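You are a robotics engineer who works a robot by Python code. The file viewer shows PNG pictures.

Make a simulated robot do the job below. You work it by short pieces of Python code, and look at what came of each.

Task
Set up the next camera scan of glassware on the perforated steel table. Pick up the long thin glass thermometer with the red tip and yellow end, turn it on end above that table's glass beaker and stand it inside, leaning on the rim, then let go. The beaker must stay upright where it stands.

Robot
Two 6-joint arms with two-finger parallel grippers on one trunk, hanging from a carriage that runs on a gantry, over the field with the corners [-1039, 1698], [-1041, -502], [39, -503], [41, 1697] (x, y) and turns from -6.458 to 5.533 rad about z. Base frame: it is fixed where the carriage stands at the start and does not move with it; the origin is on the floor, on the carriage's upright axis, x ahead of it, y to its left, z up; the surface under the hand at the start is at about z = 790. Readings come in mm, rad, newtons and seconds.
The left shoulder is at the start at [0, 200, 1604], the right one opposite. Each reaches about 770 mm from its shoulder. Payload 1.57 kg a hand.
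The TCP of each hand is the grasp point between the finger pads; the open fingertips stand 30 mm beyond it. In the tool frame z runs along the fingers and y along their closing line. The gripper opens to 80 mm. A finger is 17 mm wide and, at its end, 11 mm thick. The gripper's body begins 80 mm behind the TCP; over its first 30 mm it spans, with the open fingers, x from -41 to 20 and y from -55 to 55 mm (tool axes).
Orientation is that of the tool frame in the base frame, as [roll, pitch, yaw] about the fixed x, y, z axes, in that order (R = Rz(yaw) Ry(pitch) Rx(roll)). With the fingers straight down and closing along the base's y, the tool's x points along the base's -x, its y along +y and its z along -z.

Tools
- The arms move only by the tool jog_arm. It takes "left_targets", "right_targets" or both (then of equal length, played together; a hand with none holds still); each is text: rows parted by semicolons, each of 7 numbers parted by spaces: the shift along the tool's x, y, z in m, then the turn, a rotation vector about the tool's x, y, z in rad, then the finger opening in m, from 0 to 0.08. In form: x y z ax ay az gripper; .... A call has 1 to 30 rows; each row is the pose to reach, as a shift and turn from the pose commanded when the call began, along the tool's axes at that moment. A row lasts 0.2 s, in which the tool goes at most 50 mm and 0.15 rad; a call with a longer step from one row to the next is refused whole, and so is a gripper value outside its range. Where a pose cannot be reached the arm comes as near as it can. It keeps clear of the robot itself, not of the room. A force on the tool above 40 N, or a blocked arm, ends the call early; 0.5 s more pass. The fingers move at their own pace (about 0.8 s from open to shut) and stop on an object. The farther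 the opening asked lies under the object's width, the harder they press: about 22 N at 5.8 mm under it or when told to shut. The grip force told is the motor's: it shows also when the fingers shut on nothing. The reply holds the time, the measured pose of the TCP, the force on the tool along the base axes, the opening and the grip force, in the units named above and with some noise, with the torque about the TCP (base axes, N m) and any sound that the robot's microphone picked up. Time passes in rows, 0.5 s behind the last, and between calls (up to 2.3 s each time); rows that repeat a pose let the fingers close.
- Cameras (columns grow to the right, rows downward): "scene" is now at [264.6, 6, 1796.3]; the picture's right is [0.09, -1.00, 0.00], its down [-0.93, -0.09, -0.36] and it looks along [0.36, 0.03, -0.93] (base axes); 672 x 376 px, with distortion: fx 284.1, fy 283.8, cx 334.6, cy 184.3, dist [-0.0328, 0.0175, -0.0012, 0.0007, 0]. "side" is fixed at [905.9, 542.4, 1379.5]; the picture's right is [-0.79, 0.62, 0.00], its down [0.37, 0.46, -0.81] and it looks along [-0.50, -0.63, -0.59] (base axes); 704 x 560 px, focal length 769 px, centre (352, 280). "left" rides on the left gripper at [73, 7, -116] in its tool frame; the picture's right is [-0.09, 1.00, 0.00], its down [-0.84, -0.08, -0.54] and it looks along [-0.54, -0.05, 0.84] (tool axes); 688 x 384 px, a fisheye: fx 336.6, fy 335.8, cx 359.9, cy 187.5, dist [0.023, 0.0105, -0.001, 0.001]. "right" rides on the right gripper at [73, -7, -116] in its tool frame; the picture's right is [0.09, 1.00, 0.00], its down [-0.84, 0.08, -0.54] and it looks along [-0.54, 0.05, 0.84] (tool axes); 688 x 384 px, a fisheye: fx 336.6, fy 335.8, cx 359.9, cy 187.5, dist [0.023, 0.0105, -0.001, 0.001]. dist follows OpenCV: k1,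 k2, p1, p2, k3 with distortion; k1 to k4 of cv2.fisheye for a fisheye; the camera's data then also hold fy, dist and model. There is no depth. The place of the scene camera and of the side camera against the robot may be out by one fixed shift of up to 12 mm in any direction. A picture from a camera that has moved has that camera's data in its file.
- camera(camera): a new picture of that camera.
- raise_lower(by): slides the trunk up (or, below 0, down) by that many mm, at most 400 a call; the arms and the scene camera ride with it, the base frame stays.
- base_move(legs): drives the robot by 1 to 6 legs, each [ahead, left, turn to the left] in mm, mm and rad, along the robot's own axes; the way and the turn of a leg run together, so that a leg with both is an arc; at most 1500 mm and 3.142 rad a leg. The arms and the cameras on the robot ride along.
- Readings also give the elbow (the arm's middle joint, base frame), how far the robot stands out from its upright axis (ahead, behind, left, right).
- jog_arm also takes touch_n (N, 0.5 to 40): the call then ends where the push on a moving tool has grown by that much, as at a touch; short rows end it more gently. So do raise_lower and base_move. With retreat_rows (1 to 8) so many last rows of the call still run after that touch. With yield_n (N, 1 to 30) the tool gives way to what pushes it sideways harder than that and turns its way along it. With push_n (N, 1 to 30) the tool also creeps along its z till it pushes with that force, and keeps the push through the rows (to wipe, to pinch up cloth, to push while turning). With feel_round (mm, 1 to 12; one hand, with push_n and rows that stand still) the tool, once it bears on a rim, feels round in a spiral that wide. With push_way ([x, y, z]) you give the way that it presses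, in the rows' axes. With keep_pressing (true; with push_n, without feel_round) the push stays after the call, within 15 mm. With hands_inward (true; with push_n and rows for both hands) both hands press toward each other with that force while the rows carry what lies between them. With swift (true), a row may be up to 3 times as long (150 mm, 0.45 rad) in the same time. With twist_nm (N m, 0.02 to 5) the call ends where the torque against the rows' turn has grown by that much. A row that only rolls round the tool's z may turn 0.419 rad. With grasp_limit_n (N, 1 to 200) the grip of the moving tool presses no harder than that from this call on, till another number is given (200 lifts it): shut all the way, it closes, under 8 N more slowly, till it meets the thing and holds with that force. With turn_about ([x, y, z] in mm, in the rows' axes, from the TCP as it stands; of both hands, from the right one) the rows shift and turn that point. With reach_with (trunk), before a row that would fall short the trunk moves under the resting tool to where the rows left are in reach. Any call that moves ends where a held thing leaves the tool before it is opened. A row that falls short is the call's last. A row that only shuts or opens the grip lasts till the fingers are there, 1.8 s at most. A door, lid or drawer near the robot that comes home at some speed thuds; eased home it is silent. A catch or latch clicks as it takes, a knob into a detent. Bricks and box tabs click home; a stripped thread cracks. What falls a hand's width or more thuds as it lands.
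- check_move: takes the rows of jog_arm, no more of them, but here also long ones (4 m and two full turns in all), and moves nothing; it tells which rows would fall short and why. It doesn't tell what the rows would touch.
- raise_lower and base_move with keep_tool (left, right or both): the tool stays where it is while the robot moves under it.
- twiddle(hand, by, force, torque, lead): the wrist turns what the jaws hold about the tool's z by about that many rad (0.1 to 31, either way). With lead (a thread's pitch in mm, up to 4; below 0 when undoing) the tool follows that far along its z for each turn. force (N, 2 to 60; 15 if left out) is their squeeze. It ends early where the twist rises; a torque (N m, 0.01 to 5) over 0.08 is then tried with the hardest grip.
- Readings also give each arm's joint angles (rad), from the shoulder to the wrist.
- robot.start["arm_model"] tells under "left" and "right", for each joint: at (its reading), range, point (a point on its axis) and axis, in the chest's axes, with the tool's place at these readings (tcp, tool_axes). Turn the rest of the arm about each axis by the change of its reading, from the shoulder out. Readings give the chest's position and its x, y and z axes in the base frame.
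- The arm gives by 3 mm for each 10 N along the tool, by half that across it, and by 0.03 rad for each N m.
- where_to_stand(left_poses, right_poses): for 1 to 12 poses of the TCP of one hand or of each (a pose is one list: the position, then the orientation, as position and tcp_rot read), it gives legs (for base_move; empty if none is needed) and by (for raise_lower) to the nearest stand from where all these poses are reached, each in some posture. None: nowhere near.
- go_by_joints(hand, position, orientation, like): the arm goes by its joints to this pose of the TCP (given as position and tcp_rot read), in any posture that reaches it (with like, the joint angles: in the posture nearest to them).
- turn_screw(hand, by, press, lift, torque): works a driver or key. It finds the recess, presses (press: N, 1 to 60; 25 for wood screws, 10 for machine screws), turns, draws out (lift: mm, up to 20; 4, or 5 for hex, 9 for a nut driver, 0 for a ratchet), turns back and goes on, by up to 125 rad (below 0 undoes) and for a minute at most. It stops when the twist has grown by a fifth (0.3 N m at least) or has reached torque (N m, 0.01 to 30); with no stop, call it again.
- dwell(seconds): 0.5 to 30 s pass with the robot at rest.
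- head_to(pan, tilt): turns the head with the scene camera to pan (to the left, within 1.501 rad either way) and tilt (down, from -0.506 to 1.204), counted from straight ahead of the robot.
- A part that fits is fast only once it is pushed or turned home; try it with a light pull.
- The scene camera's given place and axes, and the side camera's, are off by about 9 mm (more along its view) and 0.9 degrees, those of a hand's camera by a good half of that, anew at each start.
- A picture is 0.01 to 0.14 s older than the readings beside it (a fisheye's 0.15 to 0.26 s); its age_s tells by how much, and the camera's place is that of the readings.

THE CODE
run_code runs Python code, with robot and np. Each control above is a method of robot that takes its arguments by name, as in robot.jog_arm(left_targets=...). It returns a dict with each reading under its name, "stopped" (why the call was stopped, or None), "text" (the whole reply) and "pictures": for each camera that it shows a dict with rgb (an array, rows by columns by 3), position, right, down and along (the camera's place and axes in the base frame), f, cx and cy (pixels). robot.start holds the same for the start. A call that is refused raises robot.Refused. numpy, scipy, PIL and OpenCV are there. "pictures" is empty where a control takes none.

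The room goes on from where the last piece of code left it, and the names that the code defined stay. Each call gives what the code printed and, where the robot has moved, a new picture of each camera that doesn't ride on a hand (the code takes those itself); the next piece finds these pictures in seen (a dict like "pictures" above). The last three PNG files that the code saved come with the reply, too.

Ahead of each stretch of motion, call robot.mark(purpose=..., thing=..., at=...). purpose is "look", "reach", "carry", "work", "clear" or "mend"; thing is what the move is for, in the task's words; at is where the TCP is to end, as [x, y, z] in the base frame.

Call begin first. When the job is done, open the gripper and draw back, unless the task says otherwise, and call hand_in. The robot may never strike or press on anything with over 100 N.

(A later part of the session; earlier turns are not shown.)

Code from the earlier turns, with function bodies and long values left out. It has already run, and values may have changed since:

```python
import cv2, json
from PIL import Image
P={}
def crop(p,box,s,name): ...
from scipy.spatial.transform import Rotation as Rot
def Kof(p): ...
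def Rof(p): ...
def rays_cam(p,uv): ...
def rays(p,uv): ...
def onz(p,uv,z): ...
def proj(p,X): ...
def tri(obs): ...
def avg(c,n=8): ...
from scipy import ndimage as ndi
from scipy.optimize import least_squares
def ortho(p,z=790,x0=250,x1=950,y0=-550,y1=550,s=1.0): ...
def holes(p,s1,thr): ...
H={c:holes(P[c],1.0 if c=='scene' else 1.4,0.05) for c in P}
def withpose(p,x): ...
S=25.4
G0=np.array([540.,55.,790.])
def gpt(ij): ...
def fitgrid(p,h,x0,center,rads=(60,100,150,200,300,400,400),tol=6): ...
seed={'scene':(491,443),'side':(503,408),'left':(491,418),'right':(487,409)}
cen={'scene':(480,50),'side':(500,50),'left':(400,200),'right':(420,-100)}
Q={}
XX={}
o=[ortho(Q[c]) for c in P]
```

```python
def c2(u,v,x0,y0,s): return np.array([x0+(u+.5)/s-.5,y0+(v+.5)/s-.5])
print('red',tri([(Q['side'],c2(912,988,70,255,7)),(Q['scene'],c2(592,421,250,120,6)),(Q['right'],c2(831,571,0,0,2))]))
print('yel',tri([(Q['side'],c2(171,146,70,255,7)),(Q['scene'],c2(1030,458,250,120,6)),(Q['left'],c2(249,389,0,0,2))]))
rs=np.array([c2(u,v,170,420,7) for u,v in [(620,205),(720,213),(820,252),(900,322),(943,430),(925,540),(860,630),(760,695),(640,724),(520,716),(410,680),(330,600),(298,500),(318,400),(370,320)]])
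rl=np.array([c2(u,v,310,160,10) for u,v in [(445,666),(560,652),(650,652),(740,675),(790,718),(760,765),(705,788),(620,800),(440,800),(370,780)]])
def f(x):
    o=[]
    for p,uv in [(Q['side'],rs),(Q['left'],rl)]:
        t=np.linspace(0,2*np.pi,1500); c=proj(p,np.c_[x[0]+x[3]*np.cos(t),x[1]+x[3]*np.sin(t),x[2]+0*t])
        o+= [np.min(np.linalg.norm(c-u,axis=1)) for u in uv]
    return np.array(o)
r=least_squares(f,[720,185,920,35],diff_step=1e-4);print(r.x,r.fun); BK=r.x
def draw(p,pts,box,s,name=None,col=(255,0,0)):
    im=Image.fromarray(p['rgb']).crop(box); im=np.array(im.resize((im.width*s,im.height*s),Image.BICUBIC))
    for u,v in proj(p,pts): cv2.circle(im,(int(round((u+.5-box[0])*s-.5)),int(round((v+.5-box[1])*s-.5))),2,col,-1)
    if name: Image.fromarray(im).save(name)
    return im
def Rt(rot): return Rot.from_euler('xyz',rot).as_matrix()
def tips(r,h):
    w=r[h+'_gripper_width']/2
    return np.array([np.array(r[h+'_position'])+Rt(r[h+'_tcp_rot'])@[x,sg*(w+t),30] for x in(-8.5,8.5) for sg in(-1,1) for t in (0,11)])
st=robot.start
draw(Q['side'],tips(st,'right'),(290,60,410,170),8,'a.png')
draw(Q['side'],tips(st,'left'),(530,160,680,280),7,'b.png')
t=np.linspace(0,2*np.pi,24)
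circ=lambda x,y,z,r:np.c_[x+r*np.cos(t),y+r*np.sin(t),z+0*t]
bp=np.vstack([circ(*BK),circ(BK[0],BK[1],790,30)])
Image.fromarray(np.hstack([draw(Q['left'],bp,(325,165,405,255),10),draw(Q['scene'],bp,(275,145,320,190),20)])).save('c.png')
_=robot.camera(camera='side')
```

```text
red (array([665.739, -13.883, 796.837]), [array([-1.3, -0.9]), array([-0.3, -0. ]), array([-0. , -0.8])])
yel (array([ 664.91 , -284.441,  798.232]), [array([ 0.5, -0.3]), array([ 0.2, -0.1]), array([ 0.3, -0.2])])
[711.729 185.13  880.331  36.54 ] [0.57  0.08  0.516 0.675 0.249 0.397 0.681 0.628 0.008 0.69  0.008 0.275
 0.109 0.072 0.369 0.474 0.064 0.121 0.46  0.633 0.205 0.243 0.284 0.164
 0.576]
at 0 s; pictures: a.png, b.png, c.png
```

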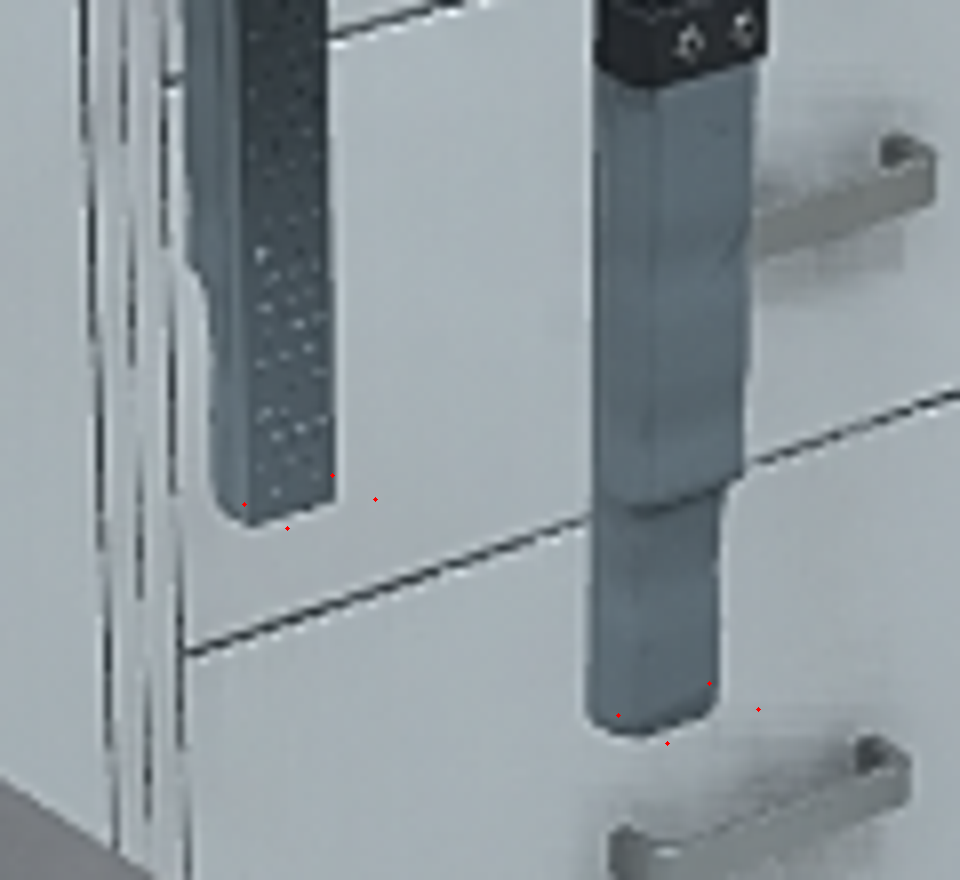

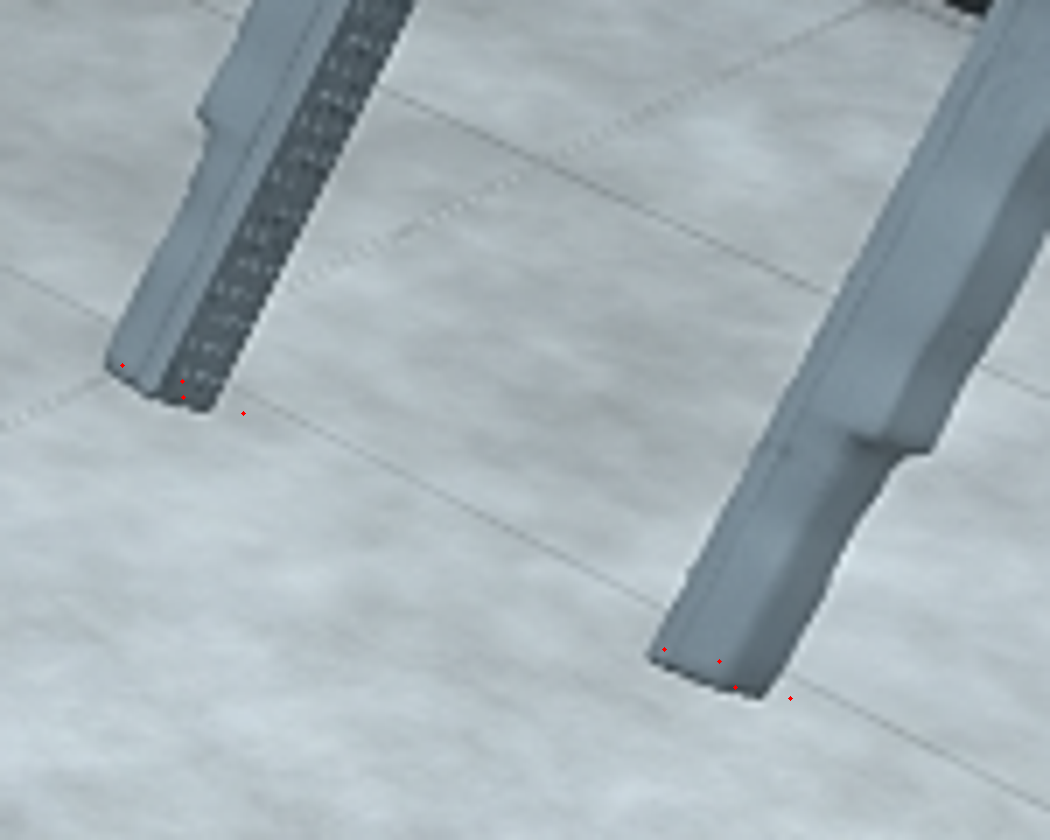

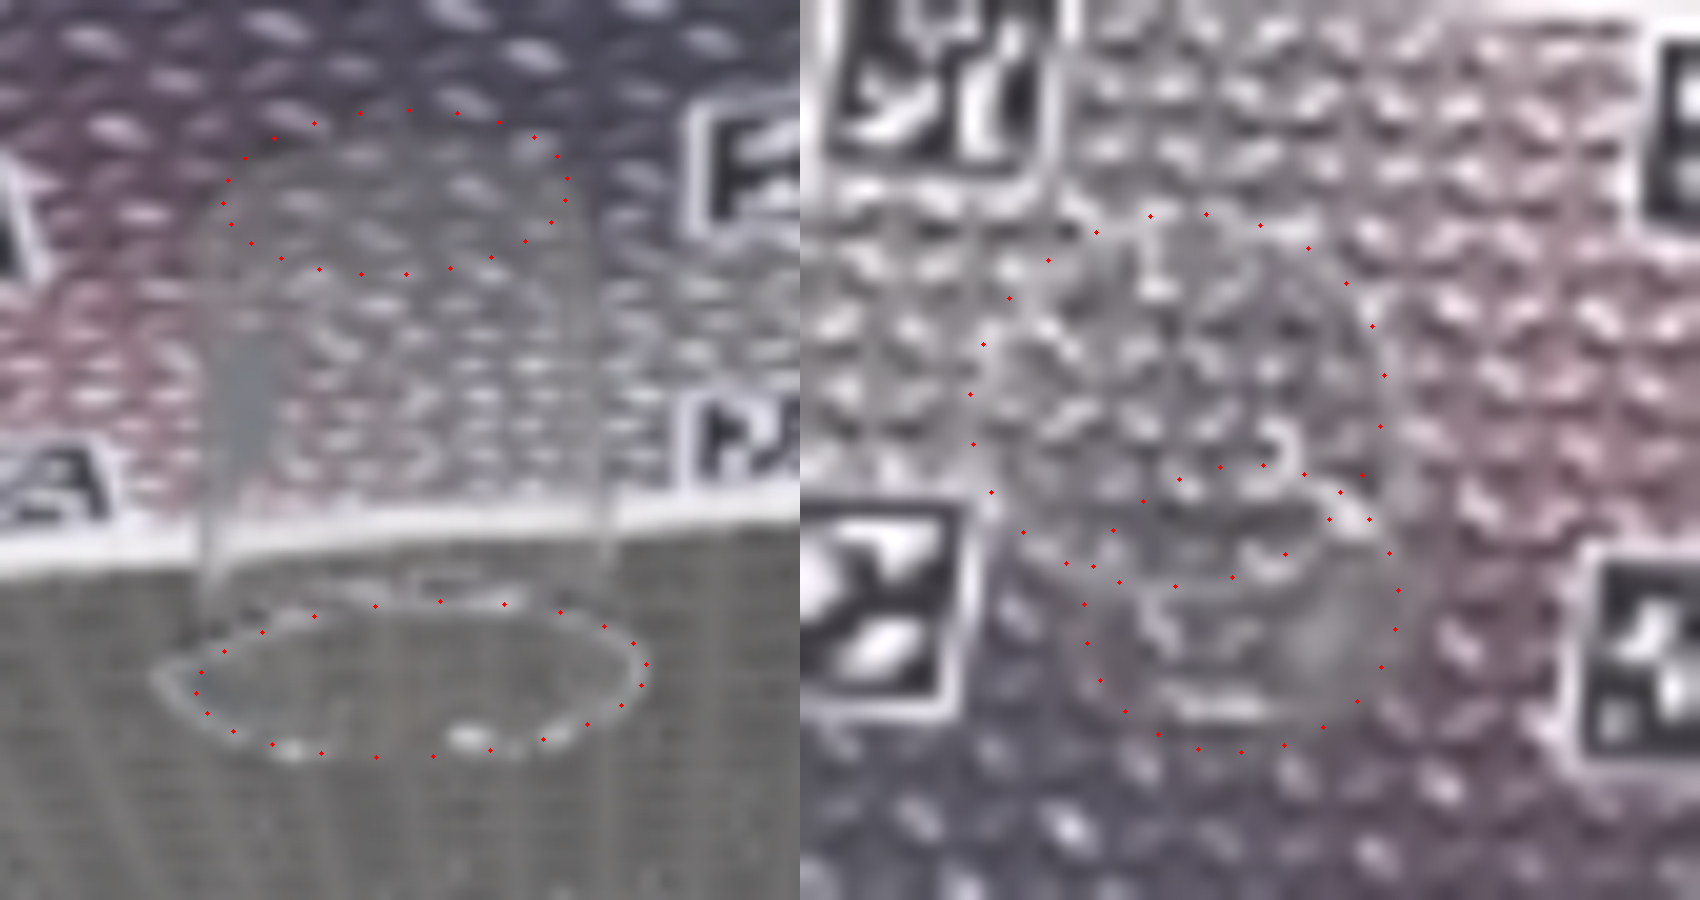

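```python
AM=st['arm_model']
def fk(h,q,full=False):
    m=AM[h];R=np.eye(3);t=np.zeros(3);pts=[]
    for i in range(7):
        a=np.array(m['axis'][i],float);p=np.array(m['point'][i],float)
        pts.append(R@p+t)
        if np.linalg.norm(a)<.5: continue
        Ri=Rot.from_rotvec(a/np.linalg.norm(a)*(q[i]-m['at'][i])).as_matrix()
        t=t+R@(p-Ri@p);R=R@Ri
    T=Rot.from_matrix(np.array(m['tool_axes']).T).as_matrix()
    return (R@np.array(m['tcp'])+t,R@T,pts) if full else (R@np.array(m['tcp'])+t,R@T)
print(fk('left',st['left_joint angles']),Rt(st['left_tcp_rot']))
Rz=lambda a:Rot.from_euler('z',a).as_matrix()
Ry=lambda a:Rot.from_euler('y',a).as_matrix()
Rx=lambda a:Rot.from_euler('x',a).as_matrix()
eul=lambda R:Rot.from_matrix(R).as_euler('xyz')
Rdown=np.diag([-1.,1,-1])
pose=lambda p,R:[float(v) for v in np.r_[p,eul(R)]]
for h in ['right','left']:
  for sg in (1,-1):
    for al in (0,3,6):
        R=Ry(-np.radians(al))@Rz(sg*np.pi/2)@Rdown
        p=np.array([663,-180,792])-R[:,2]*30
        r=robot.where_to_stand(**{h+'_poses':[pose(p,R)]})
        print(h,sg,al,r['text'])
for uv in [(83,315),(0,320),(200,10),(545,372),(538,325),(532,160)]:
    print(uv,onz(Q['scene'],uv,0))
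print(onz(Q['scene'],[(194,288),(568,323),(248,75),(523,95)],790))
crop(P['scene'],(0,0,672,376),2,'a.png');_=robot.camera(camera='side')
```

```text
(array([ 320.559,  199.519, -604.566]), array([[-0.878, -0.   ,  0.479],
       [-0.   ,  1.   , -0.   ],
       [-0.479, -0.   , -0.878]])) [[-0.878  0.001  0.479]
 [ 0.001  1.    -0.001]
 [-0.479 -0.    -0.878]]
right 1 0 legs: None
by: None
right 1 3 legs: None
by: None
right 1 6 legs: None
by: None
right -1 0 legs: None
by: None
right -1 3 legs: None
by: None
right -1 6 legs: None
by: None
left 1 0 legs: None
by: None
left 1 3 legs: None
by: None
left 1 6 legs: None
by: None
left -1 0 legs: None
by: None
left -1 3 legs: None
by: None
left -1 6 legs: None
by: None
(83, 315) [[  63.596 1443.678    0.   ]]
(0, 320) [[   2.187 1895.098    0.   ]]
(200, 10) [[2620.103 1451.982    0.   ]]
(545, 372) [[   16.424 -1156.968    -0.   ]]
(538, 325) [[  245.372 -1161.075     0.   ]]
(532, 160) [[ 1313.762 -1307.356     0.   ]]
[[ 275.601  467.374  790.   ]
 [ 276.532 -740.525  790.   ]
 [1180.056  472.023  790.   ]
 [1176.373 -743.047  790.   ]]
at 0 s; pictures: scene, side, a.png
```

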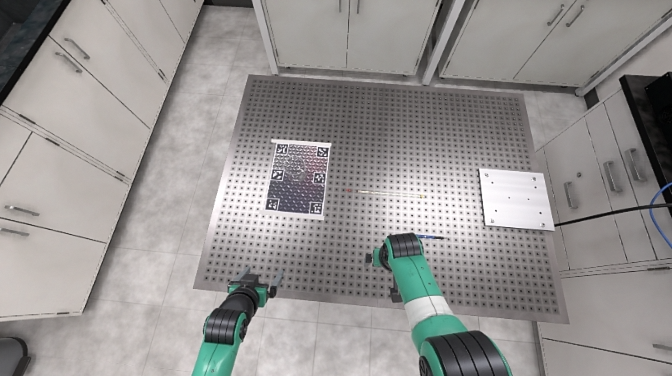

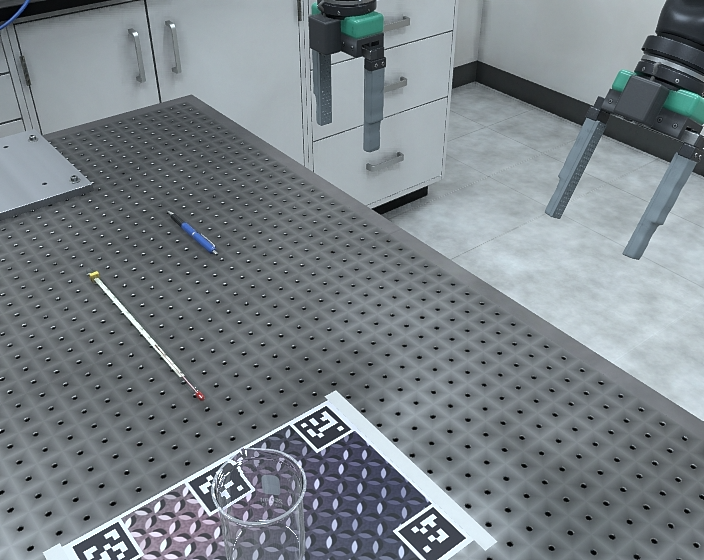

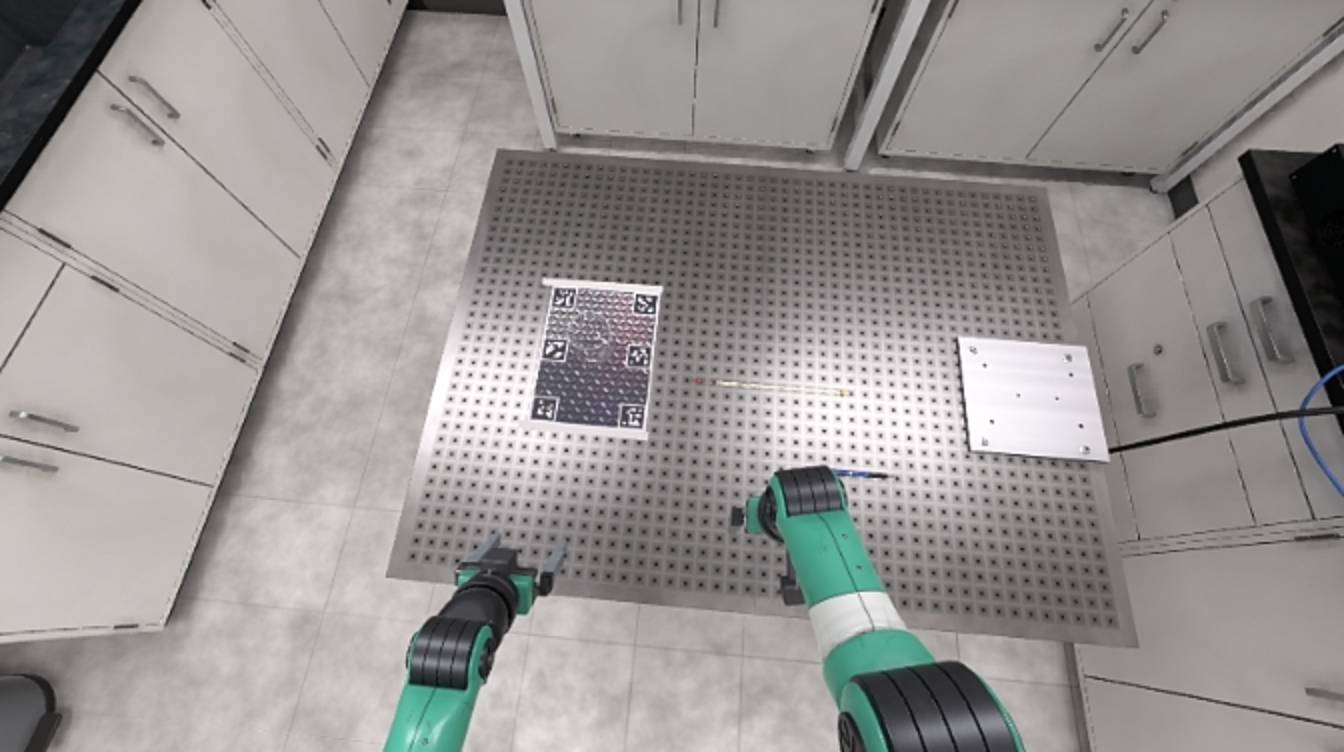

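```python
import time
for h in ['right','left']:
  for sg in (1,-1):
    for al,be in [(10,0),(15,0),(20,0),(30,0),(0,20),(0,-20),(0,35),(0,-35)]:
        R=Ry(-np.radians(al))@Rx(np.radians(be))@Rz(sg*np.pi/2)@Rdown
        p=np.array([663,-180,792])-R[:,2]*30
        r=robot.where_to_stand(**{h+'_poses':[pose(p,R)]})
        print(h,sg,al,be,r['text'].replace('\n',' '))
def rows(p0,R0,path):
    out=[]
    for p,R,g in path:
        out.append(' '.join('%.5f'%v for v in np.r_[R0.T@(np.array(p)-p0)/1000,Rot.from_matrix(R0.T@R).as_rotvec(),g]))
    return '; '.join(out)
p0=np.array(st['right_position']);R0=Rt(st['right_tcp_rot'])
q=np.array(st['right_joint angles'])
path=[]
for d in np.linspace(0.04,0.24,6):
    qq=q.copy();qq[1]+=d;qq[3]-=d;p,R=fk('right',qq);path.append((p+st['chest position'],R,0.08));print(path[-1][0])
print(robot.check_move(right_targets=rows(p0,R0,path))['text'])
```

```text
right 1 10 0 legs: None by: None
right 1 15 0 legs: None by: None
right 1 20 0 legs: [[36.4, -149.8, 0.0], [0.0, 0.0, 1.571]] by: -200.0
right 1 30 0 legs: [[36.3, -299.8, 0.0], [0.0, 0.0, 1.047]] by: -400.0
right 1 0 20 legs: [[36.5, 0.2, 0.0], [0.0, 0.0, 1.047]] by: -400.0
right 1 0 -20 legs: [[36.5, -74.8, 0.0], [0.0, 0.0, 1.571]] by: -400.0
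right 1 0 35 legs: None by: None
right 1 0 -35 legs: [[36.6, 75.2, 0.0], [0.0, 0.0, 1.047]] by: -500.0
right -1 10 0 legs: None by: None
right -1 15 0 legs: None by: None
right -1 20 0 legs: [[36.4, -149.8, 0.0], [0.0, 0.0, 1.571]] by: -200.0
right -1 30 0 legs: [[36.6, 150.2, 0.0], [0.0, 0.0, 1.047]] by: -500.0
right -1 0 20 legs: [[36.4, -149.8, 0.0], [0.0, 0.0, 1.047]] by: -400.0
right -1 0 -20 legs: [[36.5, -74.8, 0.0], [0.0, 0.0, 1.571]] by: -400.0
right -1 0 35 legs: [[36.4, -224.8, 0.0], [0.0, 0.0, 1.047]] by: -500.0
right -1 0 -35 legs: [[36.6, 75.2, 0.0], [0.0, 0.0, 1.047]] by: -500.0
left 1 10 0 legs: None by: None
left 1 15 0 legs: None by: None
left 1 20 0 legs: [[36.4, -149.8, 0.0], [0.0, 0.0, -1.571]] by: -200.0
left 1 30 0 legs: [[36.5, -74.8, 0.0], [0.0, 0.0, -1.047]] by: -400.0
left 1 0 20 legs: [[36.4, -224.8, 0.0], [0.0, 0.0, -1.571]] by: -400.0
left 1 0 -20 legs: [[36.5, -74.8, 0.0], [0.0, 0.0, -1.571]] by: -400.0
left 1 0 35 legs: [[36.3, -374.8, 0.0], [0.0, 0.0, -1.571]] by: -500.0
left 1 0 -35 legs: [[36.5, -74.8, 0.0], [0.0, 0.0, -1.047]] by: -500.0
left -1 10 0 legs: None by: None
left -1 15 0 legs: None by: None
left -1 20 0 legs: [[36.4, -149.8, 0.0], [0.0, 0.0, -1.571]] by: -200.0
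left -1 30 0 legs: [[36.5, -74.8, 0.0], [0.0, 0.0, -1.047]] by: -400.0
left -1 0 20 legs: [[36.4, -224.8, 0.0], [0.0, 0.0, -1.571]] by: -400.0
left -1 0 -20 legs: [[36.3, -299.8, 0.0], [0.0, 0.0, -1.047]] by: -400.0
left -1 0 35 legs: [[36.3, -374.8, 0.0], [0.0, 0.0, -1.571]] by: -500.0
left -1 0 -35 legs: None by: None
[ 387.617 -117.734 1008.777]
[ 395.596 -116.051 1017.836]
[ 403.214 -114.443 1027.214]
[ 410.459 -112.915 1036.895]
[ 417.319 -111.467 1046.865]
[ 423.784 -110.103 1057.107]
every row is in reach
at 0 s; pictures: scene, side
```

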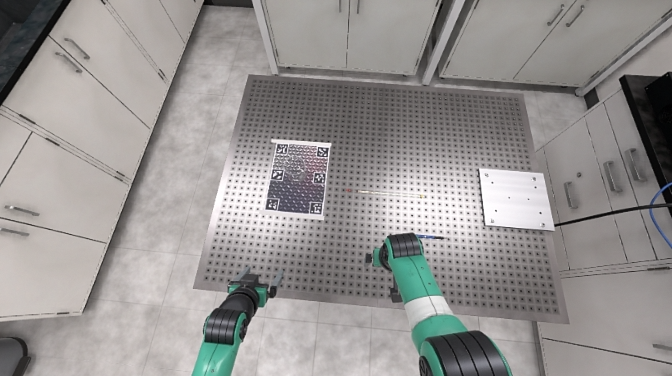

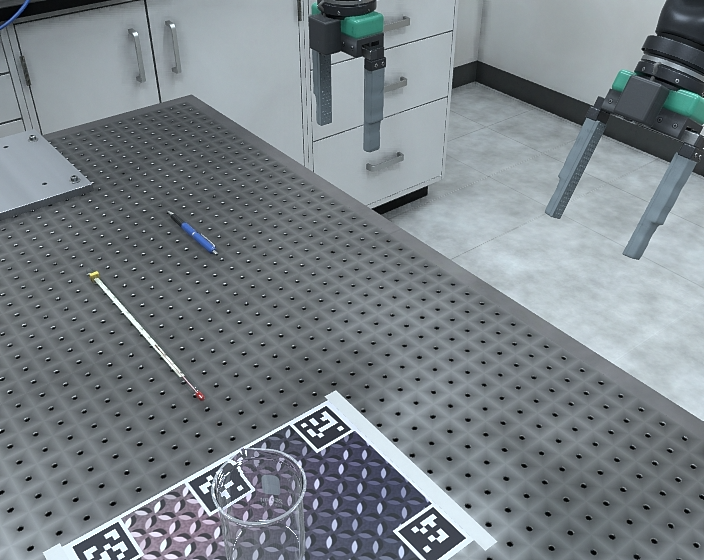

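```python
from scipy.spatial.transform import Slerp
IDX=[0,1,3,4,5,6]
def jac(h,q):
    m=AM[h];R=np.eye(3);t=np.zeros(3);A=[];Pp=[]
    for i in IDX:
        a=np.array(m['axis'][i],float);a/=np.linalg.norm(a);p=np.array(m['point'][i],float)
        A.append(R@a);Pp.append(R@p+t)
        Ri=cv2.Rodrigues(a*(q[i]-m['at'][i]))[0]
        t=t+R@(p-Ri@p);R=R@Ri
    e=R@np.array(m['tcp'])+t;A=np.array(A);Pp=np.array(Pp)
    return e,R@np.array(m['tool_axes']).T,np.vstack([np.cross(A,e-Pp).T,A.T*200]),Pp
def ik(h,p,R,chest,psi,q0):
    p=Rz(-psi)@(np.array(p)-chest);R=Rz(-psi)@R;q=np.array(q0,float)
    for it in range(60):
        e,Re,J,Pp=jac(h,q);err=np.r_[p-e,200*cv2.Rodrigues(R@Re.T)[0].ravel()]
        if np.linalg.norm(err)<.2:break
        dq=J.T@np.linalg.solve(J@J.T+25*np.eye(6),err);q[IDX]+=dq*min(1,.4/np.abs(dq).max())
    return q,np.linalg.norm(err),Pp@Rz(psi).T+chest
BETA=np.radians(-22)
Rg=Rx(BETA)@Rz(np.pi/2)@Rdown
print(Rg)
ZT=791.5
corner=np.array([-8.5,0,30.])
pc=np.array([663,-182,ZT+.5]); pg=pc-Rg@corner
tip_t=Rg.T@(np.array([663,-6,ZT+4.5])-pg); ax_t=Rg.T@np.array([0,-1.,0])
print(pg,tip_t,ax_t)
def rodR(lean,phi): return Rz(phi+np.pi/2)@Rx(-(np.pi/2-lean))@Rg
def bytip(tip,R): return np.array(tip)-R@tip_t
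B=np.array([710,186.])
def keyposes(phi):
    d=np.array([np.cos(phi),np.sin(phi)])
    o=[(pg+[0,0,70],Rg),(pg,Rg),(pg+[0,0,60],Rg)]
    for s in (.25,.5,.75,1):
        R=rodR(np.pi/2*(1-s),-np.pi/2+s*(phi+np.pi/2))
        p1=bytip([*B,920],rodR(0,phi));o.append(((pg+[0,0,60])*(1-s)+p1*s,R))
    for le,z,off in [(5,860,-3),(18,815,-14),(32,797,-24)]:
        R=rodR(np.radians(le),phi);o.append((bytip([*(B+off*d),z],R),R))
    o.append((o[-1][0]-R[:,2]*80+[0,0,60],R))
    return o
rng=np.array(AM['left']['range'])
def evalst(psi,y0,dz,phi,show=False):
    chest=np.array([36,y0,1604.5+dz]);q=np.array([-psi-.3,.8,0,.8,2.7,1.3,0]);res=[]
    kp=keyposes(phi);best=None
    for s5 in(-2.7,2.7):
        for s7 in(-1.5,1.5):
            qq,e,_=ik('left',*kp[0],chest,psi,[-psi-.3,.8,0,.8,s5,1.3,s7])
            if e<1 and abs(qq[4])<np.pi and abs(qq[6])<np.pi: best=qq
    if best is None: return None
    q=best;Qs=[]
    for p,R in kp:
        q,e,Pp=ik('left',p,R,chest,psi,q)
        if show: print(p.round(),q.round(2),round(e,1),'elbow',Pp[2].round(),'wrist',Pp[4].round())
        if e>1:return None
        Qs.append(q)
    Qs=np.array(Qs);mar=np.minimum(Qs-rng[:,0],rng[:,1]-Qs).min(0)[IDX]
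    return mar.round(2),round(Qs[:,5].min(),2)
for psi in(-60,-75):
  for y0 in(-80,-20,40):
    for dz in(-300,-350,-400):
        print(psi,y0,dz,evalst(np.radians(psi),y0,dz,np.radians(-28)))
```

```text
[[-0.    -1.     0.   ]
 [-0.927  0.    -0.375]
 [ 0.375 -0.    -0.927]]
[ 663.    -178.643  823.   ] [-170.186    0.     -39.639] [ 0.927 -0.     0.375]
-60 -80 -300 (array([0.02, 1.26, 0.28, 0.09, 0.34, 1.06]), np.float64(1.09))
-60 -80 -350 (array([0.02, 1.4 , 0.81, 0.09, 0.21, 1.33]), np.float64(1.13))
-60 -80 -400 (array([0.02, 1.34, 0.91, 0.1 , 0.08, 1.55]), np.float64(1.14))
-60 -20 -300 None
-60 -20 -350 (array([0.13, 1.28, 0.54, 0.08, 0.3 , 1.39]), np.float64(1.04))
-60 -20 -400 (array([0.13, 1.27, 0.71, 0.08, 0.18, 1.62]), np.float64(1.02))
-60 40 -300 None
-60 40 -350 None
-60 40 -400 (array([0.28, 1.12, 0.42, 0.06, 0.27, 1.66]), np.float64(0.88))
-75 -80 -300 None
-75 -80 -350 (array([-0.36,  1.51,  0.86,  0.1 ,  0.1 ,  1.29]), np.float64(1.24))
-75 -80 -400 (array([-0.36,  1.44,  0.95,  0.12, -0.05,  1.52]), np.float64(1.27))
-75 -20 -300 (array([-0.26,  1.45,  0.68,  0.09,  0.32,  1.16]), np.float64(1.11))
-75 -20 -350 (array([-0.26,  1.46,  0.9 ,  0.09,  0.19,  1.4 ]), np.float64(1.16))
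-75 -20 -400 (array([-0.26,  1.4 ,  0.79,  0.1 ,  0.04,  1.61]), np.float64(1.14))
-75 40 -300 None
-75 40 -350 (array([-0.14,  1.38,  0.71,  0.07,  0.28,  1.44]), np.float64(1.05))
-75 40 -400 (array([-0.14,  1.33,  0.6 ,  0.07,  0.15,  1.66]), np.float64(1.02))
at 0 s; pictures: none, as the robot has not moved
```

```python
for psi in(-50,-55,-60):
  for y0 in(-60,-40,-20):
    for dz in(-350,-380):
        print(psi,y0,dz,evalst(np.radians(psi),y0,dz,np.radians(-25)))
print(evalst(np.radians(-56),-45,-370,np.radians(-25),True))
```

```text
-50 -60 -350 None
-50 -60 -380 (array([0.33, 1.19, 0.49, 0.08, 0.25, 1.48]), np.float64(0.97))
-50 -40 -350 None
-50 -40 -380 (array([ 0.38,  0.45, -1.35,  0.08,  0.28,  0.2 ]), np.float64(0.83))
-50 -20 -350 None
-50 -20 -380 None
-55 -60 -350 (array([0.2 , 1.27, 0.54, 0.09, 0.28, 1.36]), np.float64(1.01))
-55 -60 -380 (array([0.2 , 1.29, 0.74, 0.09, 0.21, 1.49]), np.float64(1.01))
-55 -40 -350 (array([0.24, 1.18, 0.33, 0.08, 0.31, 1.37]), np.float64(0.98))
-55 -40 -380 (array([0.24, 1.26, 0.65, 0.08, 0.24, 1.51]), np.float64(0.97))
-55 -20 -350 None
-55 -20 -380 (array([0.29, 1.2 , 0.51, 0.08, 0.27, 1.52]), np.float64(0.92))
-60 -60 -350 (array([0.06, 1.37, 0.75, 0.09, 0.24, 1.37]), np.float64(1.05))
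-60 -60 -380 (array([0.06, 1.35, 0.82, 0.09, 0.17, 1.5 ]), np.float64(1.06))
-60 -40 -350 (array([0.1 , 1.33, 0.66, 0.08, 0.27, 1.38]), np.float64(1.02))
-60 -40 -380 (array([0.1 , 1.32, 0.76, 0.08, 0.2 , 1.52]), np.float64(1.01))
-60 -20 -350 (array([0.15, 1.28, 0.54, 0.08, 0.3 , 1.39]), np.float64(0.98))
-60 -20 -380 (array([0.15, 1.29, 0.69, 0.08, 0.23, 1.53]), np.float64(0.97))
[ 663. -179.  893.] [ 0.64  0.88  0.    0.99 -2.78  1.72 -1.15] 0.0 elbow [ 441.  -17. 1066.] wrist [ 663.  -94. 1102.]
[ 663. -179.  823.] [ 0.64  0.87  0.    0.69 -2.78  1.44 -1.26] 0.0 elbow [ 441.  -17. 1066.] wrist [ 663.  -94. 1032.]
[ 663. -179.  883.] [ 0.64  0.87  0.    0.96 -2.78  1.69 -1.17] 0.0 elbow [ 440.  -17. 1065.] wrist [ 663.  -94. 1092.]
[669. -85. 935.] [ 0.98  0.62  0.    1.48 -2.39  1.76 -1.01] 0.0 elbow [ 404.   67. 1007.] wrist [ 625.   67. 1096.]
[674.   9. 988.] [ 1.29  0.46  0.    1.68 -2.04  1.59 -0.96] 0.0 elbow [357. 117. 978.] wrist [ 563.  184. 1076.]
[ 680.  103. 1040.] [ 1.52  0.36  0.    1.7  -1.73  1.3  -1.06] 0.0 elbow [319. 137. 962.] wrist [ 511.  252. 1042.]
[ 686.  197. 1093.] [ 1.62  0.35  0.    1.56 -1.32  1.   -1.4 ] 0.0 elbow [310. 147. 961.] wrist [ 496.  286. 1008.]
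[ 697.  192. 1034.] [ 1.6   0.34  0.    1.41 -1.33  1.04 -1.54] 0.0 elbow [309. 144. 960.] wrist [502. 283. 969.]
[722. 180. 988.] [ 1.56  0.38  0.    1.36 -1.59  1.01 -1.41] 0.1 elbow [321. 145. 965.] wrist [519. 275. 972.]
[750. 167. 958.] [ 1.49  0.45  0.    1.35 -1.93  1.02 -1.19] 0.0 elbow [343. 146. 976.] wrist [550. 261. 997.]
[ 679.  200. 1032.] [ 1.67  0.39  0.    1.78 -1.98  1.31 -0.88] 0.0 elbow [313. 159. 966.] wrist [ 478.  294. 1071.]
(array([0.2 , 1.29, 0.66, 0.08, 0.25, 1.46]), np.float64(1.0))
at 0 s; pictures: none, as the robot has not moved
```

```python
psi=np.radians(-56);d=Rz(-psi/2)[:2,:2]@np.array([35.,-50])/(np.sin(psi/2)/(psi/2))
robot.mark(purpose='reach',thing='glass thermometer',at=[663,-179,823])
r=robot.base_move(legs=[[float(d[0]),float(d[1]),float(psi)]]);print(r['text'])
```

```text
t: 3.0
left_position: [379.8, -204.5, 999.6]
left_tcp_rot: [3.141, 0.5, 2.159]
left_ft_force: [0.4, -0.9, 0.8]
left_wrist_torque: [-0.01, -0.03, 0.03]
left_gripper_width: 79.9
left_finger_force: 0.0
left_joint angles: [0.0, -0.113, 0.0, 1.381, 0.0, -0.766, 0.0]
left_elbow: [202.2, 66.6, 1299.7]
right_position: [147.0, -430.2, 998.8]
right_tcp_rot: [3.141, 0.002, 2.16]
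right_ft_force: [-0.2, -0.5, -0.6]
right_wrist_torque: [-0.03, -0.02, -0.01]
right_gripper_width: 80.1
right_finger_force: 0.1
right_joint angles: [-0.208, 0.668, 0.0, 0.291, 0.0, -0.96, 0.208]
right_elbow: [23.8, -309.2, 1385.0]
trunk travel left (down, up): [-604.0, 32.0]
robot x, y, heading: [36.5, -51.4, -0.986]
stands out: [423.0, 94.0, 263.0, 274.0]
chest position: [36.0, -50.0, 1605.5]
chest axes: [[0.5567, -0.8307, 0.0], [0.8307, 0.5567, 0.0], [0.0, 0.0, 1.0]]
head pan, tilt: [0.093, 1.201]
at 3 s; pictures: scene, side
```

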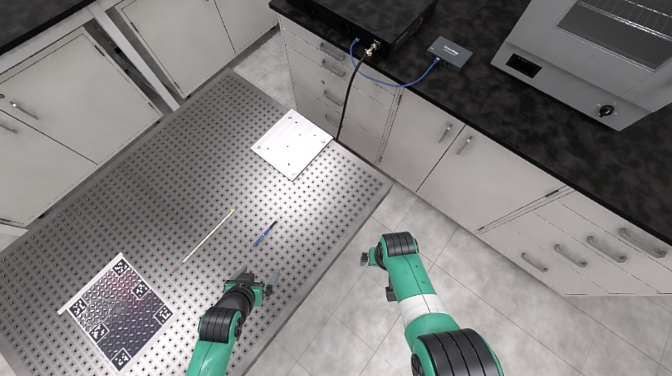

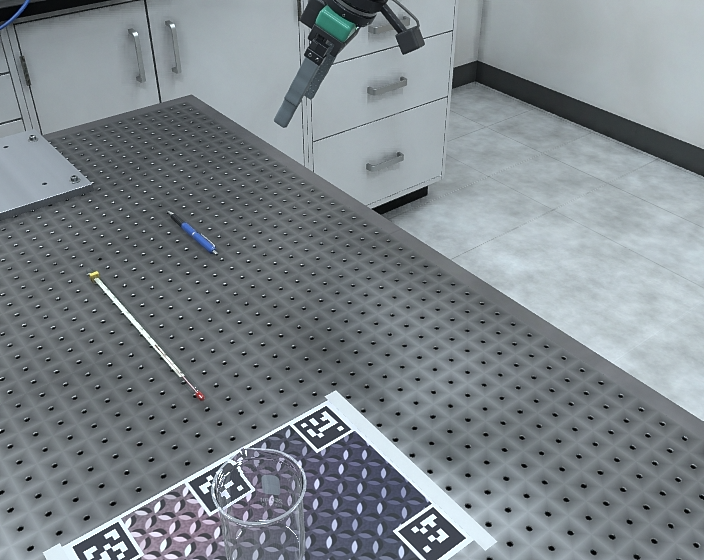

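```python
LOG=[(st,P)]
P1={c:avg(c,3) for c in ['left','side','scene']};LOG.append((r,P1))
chest=np.array(r['chest position']);psi=np.arctan2(r['chest axes'][0][1],r['chest axes'][0][0])
tgt=pg+[0,0,55+370]
q,e,Pp=ik('left',tgt,Rg,chest,psi,[.64,.88,0,.99,-2.78,1.72,-1.15]);print(q,e)
robot.mark(purpose='reach',thing='glass thermometer',at=[float(v) for v in tgt])
r=robot.go_by_joints(hand='left',position=[float(v) for v in tgt],orientation=[float(v) for v in eul(Rg)],like=[float(v) for v in q]);print(r['text'])
```

```text
[ 0.655  0.855  0.     0.96  -2.777  1.679 -1.181] 0.0035106031393672605
t: 6.6
left_position: [662.8, -177.8, 1247.3]
left_tcp_rot: [-3.141, -0.385, -1.567]
left_ft_force: [0.3, -0.2, 0.0]
left_wrist_torque: [0.02, -0.02, -0.02]
left_gripper_width: 79.9
left_finger_force: 0.0
left_joint angles: [0.656, 0.859, 0.0, 0.958, -2.777, 1.681, -1.18]
left_elbow: [439.0, -17.0, 1432.6]
right_position: [147.0, -430.3, 998.8]
right_tcp_rot: [3.141, 0.002, 2.16]
right_ft_force: [0.2, -0.8, 0.2]
right_wrist_torque: [0.01, -0.01, -0.01]
right_gripper_width: 80.1
right_finger_force: 0.0
right_joint angles: [-0.208, 0.668, 0.0, 0.29, 0.0, -0.958, 0.208]
right_elbow: [24.0, -309.5, 1385.1]
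trunk travel left (down, up): [-604.0, 32.0]
robot x, y, heading: [36.5, -51.5, -0.986]
stands out: [500.0, 94.0, 551.0, 274.0]
chest position: [36.0, -50.0, 1605.5]
chest axes: [[0.5566, -0.8308, 0.0], [0.8308, 0.5566, 0.0], [0.0, 0.0, 1.0]]
head pan, tilt: [0.093, 1.201]
at 7 s; pictures: scene, side
```

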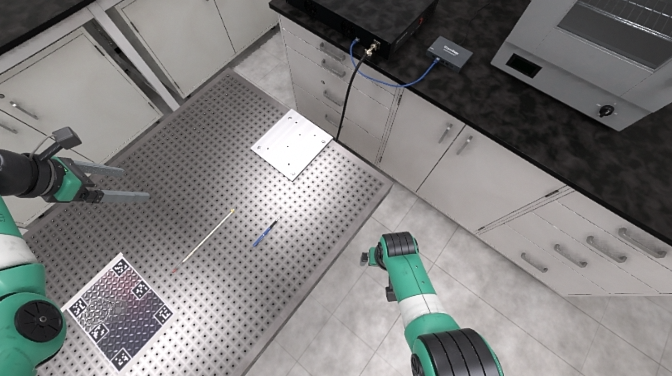

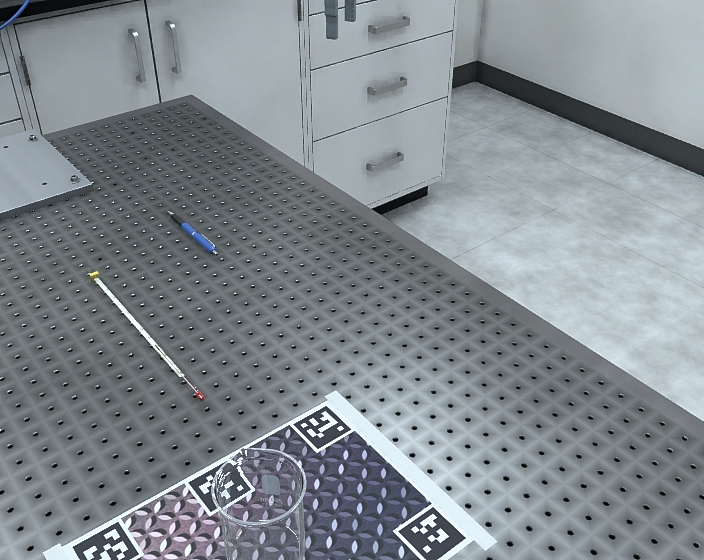

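```python
P2={c:avg(c,3) for c in ['left','side','scene']};LOG.append((r,P2))
robot.mark(purpose='reach',thing='glass thermometer',at=[663,-178,877])
r=robot.raise_lower(by=-370);print(r['text'])
P3={c:avg(c,4) for c in ['side','scene','left']};LOG.append((r,P3))
crop(P2['left'],(0,0,688,384),2,'a.png');crop(P3['left'],(0,0,688,384),2,'b.png')
```

```text
t: 11.4
left_position: [663.7, -178.9, 877.3]
left_tcp_rot: [-3.141, -0.385, -1.567]
left_ft_force: [-0.5, 0.3, -0.9]
left_wrist_torque: [0.05, 0.0, 0.03]
left_gripper_width: 79.9
left_finger_force: 0.1
left_joint angles: [0.654, 0.859, 0.0, 0.962, -2.777, 1.681, -1.176]
left_elbow: [439.7, -19.8, 1059.8]
right_position: [145.9, -430.4, 629.2]
right_tcp_rot: [3.141, 0.002, 2.16]
right_ft_force: [0.6, 0.1, -0.6]
right_wrist_torque: [0.01, 0.03, -0.01]
right_gripper_width: 80.1
right_finger_force: 0.0
right_joint angles: [-0.208, 0.668, 0.0, 0.29, 0.0, -0.958, 0.208]
right_elbow: [23.5, -310.1, 1016.6]
trunk travel left (down, up): [-234.0, 402.0]
robot x, y, heading: [36.5, -51.5, -0.986]
stands out: [501.0, 94.0, 550.0, 274.0]
chest position: [35.9, -49.5, 1234.9]
chest axes: [[0.5566, -0.8308, 0.0], [0.8308, 0.5566, 0.0], [0.0, 0.0, 1.0]]
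head pan, tilt: [0.093, 1.201]
at 11 s; pictures: scene, side, a.png, b.png
```

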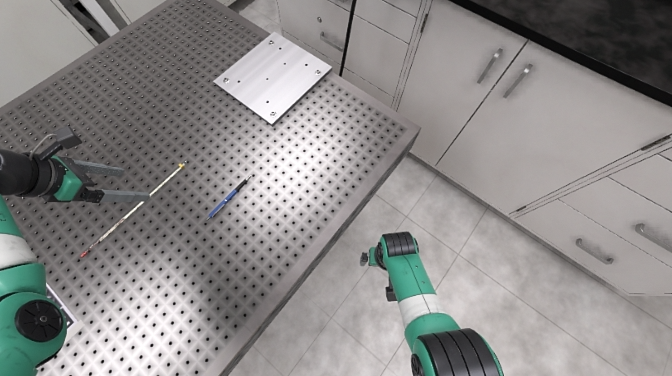

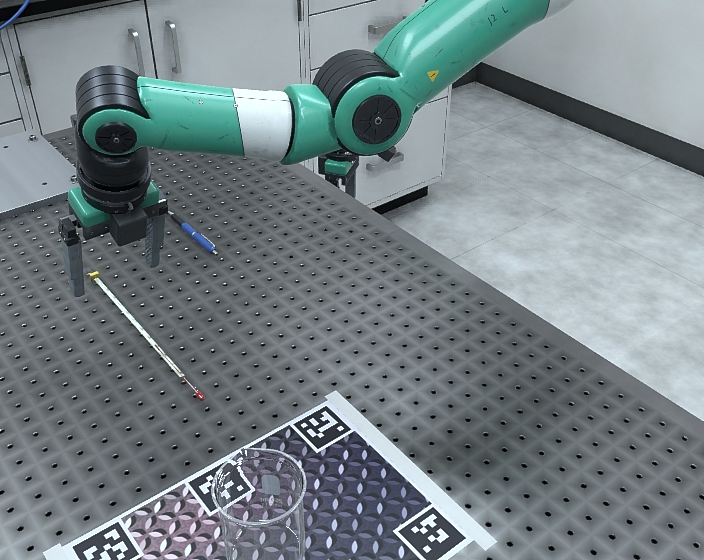

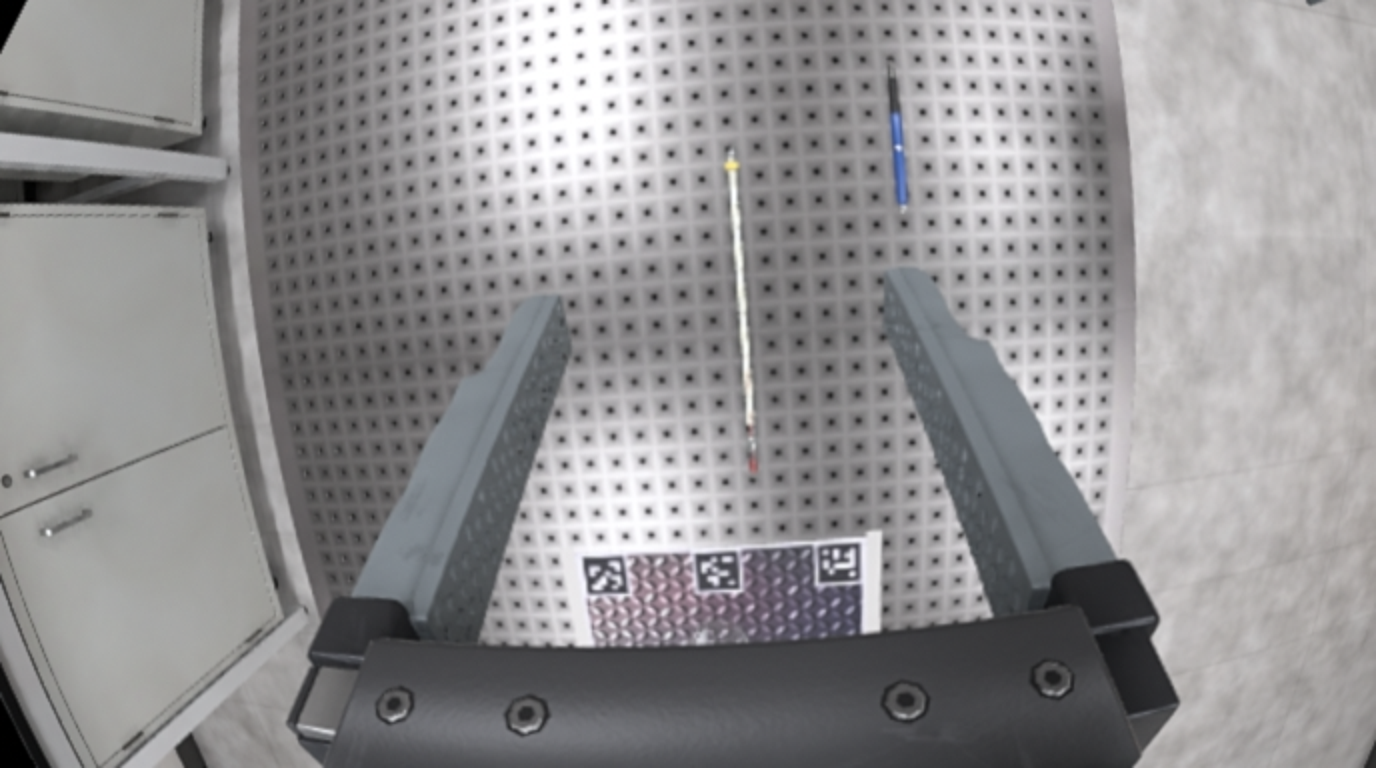

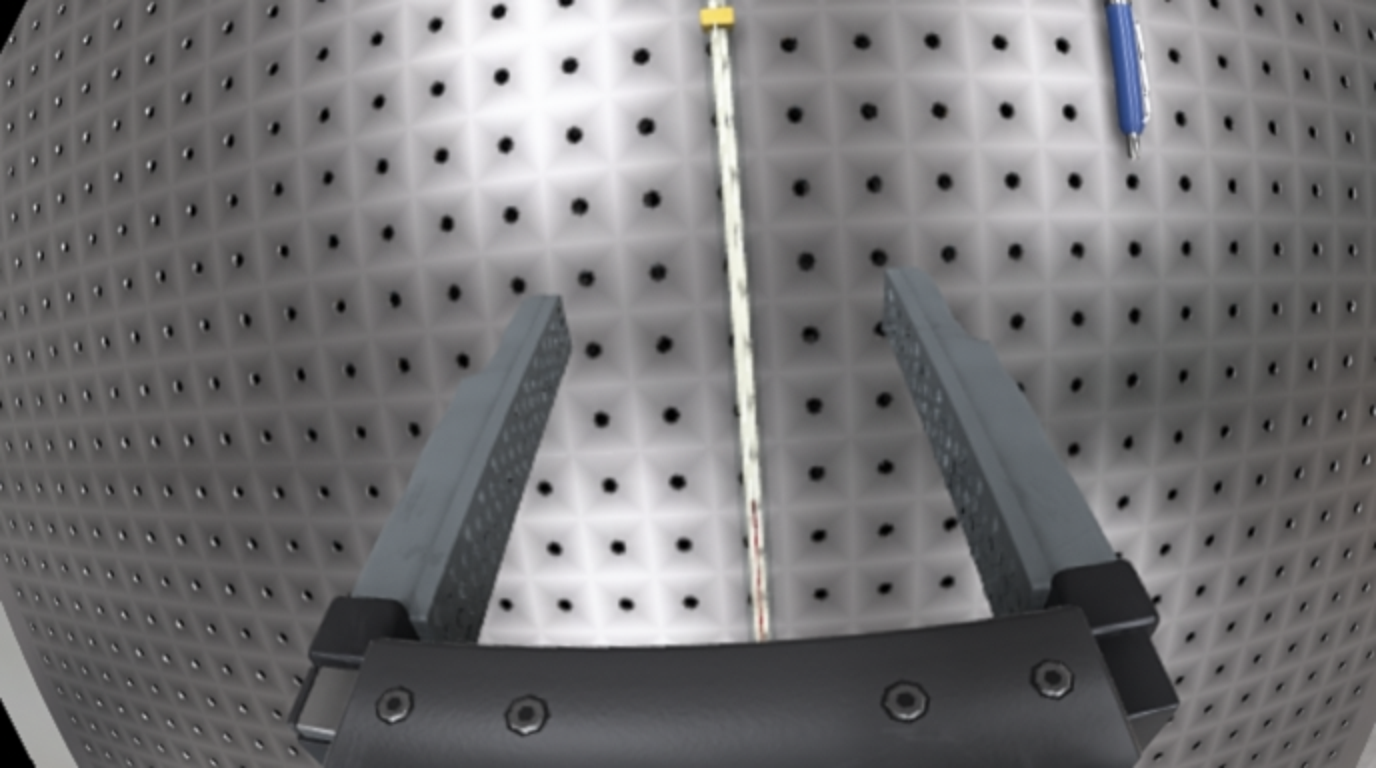

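```python
def carry_corr(p_old,x_old,p_new):
    M=Rof(p_new)@Rof(p_old).T
    return np.r_[M@x_old[:3],M@x_old[3:]]
QL=[Q['left']];
for Pk,cn,s in[(P1,(420,-250),1.4),(P2,(663,-150),1.2),(P3,(663,-180),2.4)]:
    q_,x_,_=fitgrid(Pk['left'],holes(Pk['left'],s,.05),carry_corr(P['left'],XX['left'],Pk['left']),np.array(cn),tol=11,rads=(60,80,120,160,200,260,260));QL.append(q_)
def tp(r): return np.array(r['left_position']),Rt(r['left_tcp_rot'])
def f(x):
    o=[];Rw=Rot.from_rotvec(x[3:6]).as_matrix()
    for (r_,Pk),q_ in zip(LOG,QL):
        p=Pk['left'];Rc=Rof(p)
        pos=p['position']+Rc@x[6:9];Rn=Rc@Rot.from_rotvec(x[9:12]).as_matrix()
        pt=Rw@(q_['position']-C0)*(1+x[12])+C0+x[:3]
        o+=list(pt-pos)+list(300*Rot.from_matrix(Rw@Rof(q_)@Rn.T).as_rotvec())
    return np.r_[o,x[3:5]*1000]
C0=np.array([665,-180,790.])
s=least_squares(f,np.zeros(13));print(s.x,s.fun.reshape(-1)[:24].reshape(4,6))
xs=s.x
t2b=lambda X:(np.array(X)-C0)@Rot.from_rotvec(xs[3:6]).as_matrix().T*(1+xs[12])+C0+xs[:3]
b2t=lambda X:(np.array(X)-C0-xs[:3])@Rot.from_rotvec(xs[3:6]).as_matrix()/(1+xs[12])+C0
print('rod',t2b(onz(QL[3],[c2(u,v,0,0,2) for u,v in[(717,16),(730,180),(742,350),(754,510),(761,630)]],796.5)))
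draw(dict(Q['side'],rgb=P3['side']['rgb']),b2t(tips(r,'left')),(50,220,190,340),8,'a.png')
draw(QL[3],b2t(tips(r,'left')),(240,100,490,230),5,'b.png')
crop(P3['left'],(330,0,410,100),10,'c.png')
_=robot.camera(camera='side')
```

```text
164 rms 0.35 [0.331 3.173 2.392] [-0.603 -0.177  0.307]
275 rms 0.12 [ 3.769 20.979  6.95 ] [-0.599  0.073  0.388]
159 rms 0.21 [ 5.728 -3.643  8.633] [ 0.451 -0.073  0.461]
[-4.004 -3.618  0.167  0.006  0.001 -0.01  -1.548  3.465 -6.781 -0.006
 -0.002  0.003  0.002] [[  0.325  -0.451  -1.016  -0.381  -1.637  -0.631]
 [  0.394  -1.038  -2.066  -0.112   0.836  -0.617]
 [ -0.975  12.081   1.22   -3.381   1.24   -0.232]
 [  0.257 -10.592   1.862   2.112   0.441   0.146]]
rod [[ 659.939 -289.104  796.099]
 [ 660.617 -231.738  796.417]
 [ 661.472 -174.35   796.734]
 [ 661.783 -115.878  797.058]
 [ 662.616  -64.423  797.342]]
at 11 s; pictures: a.png, b.png, c.png
```

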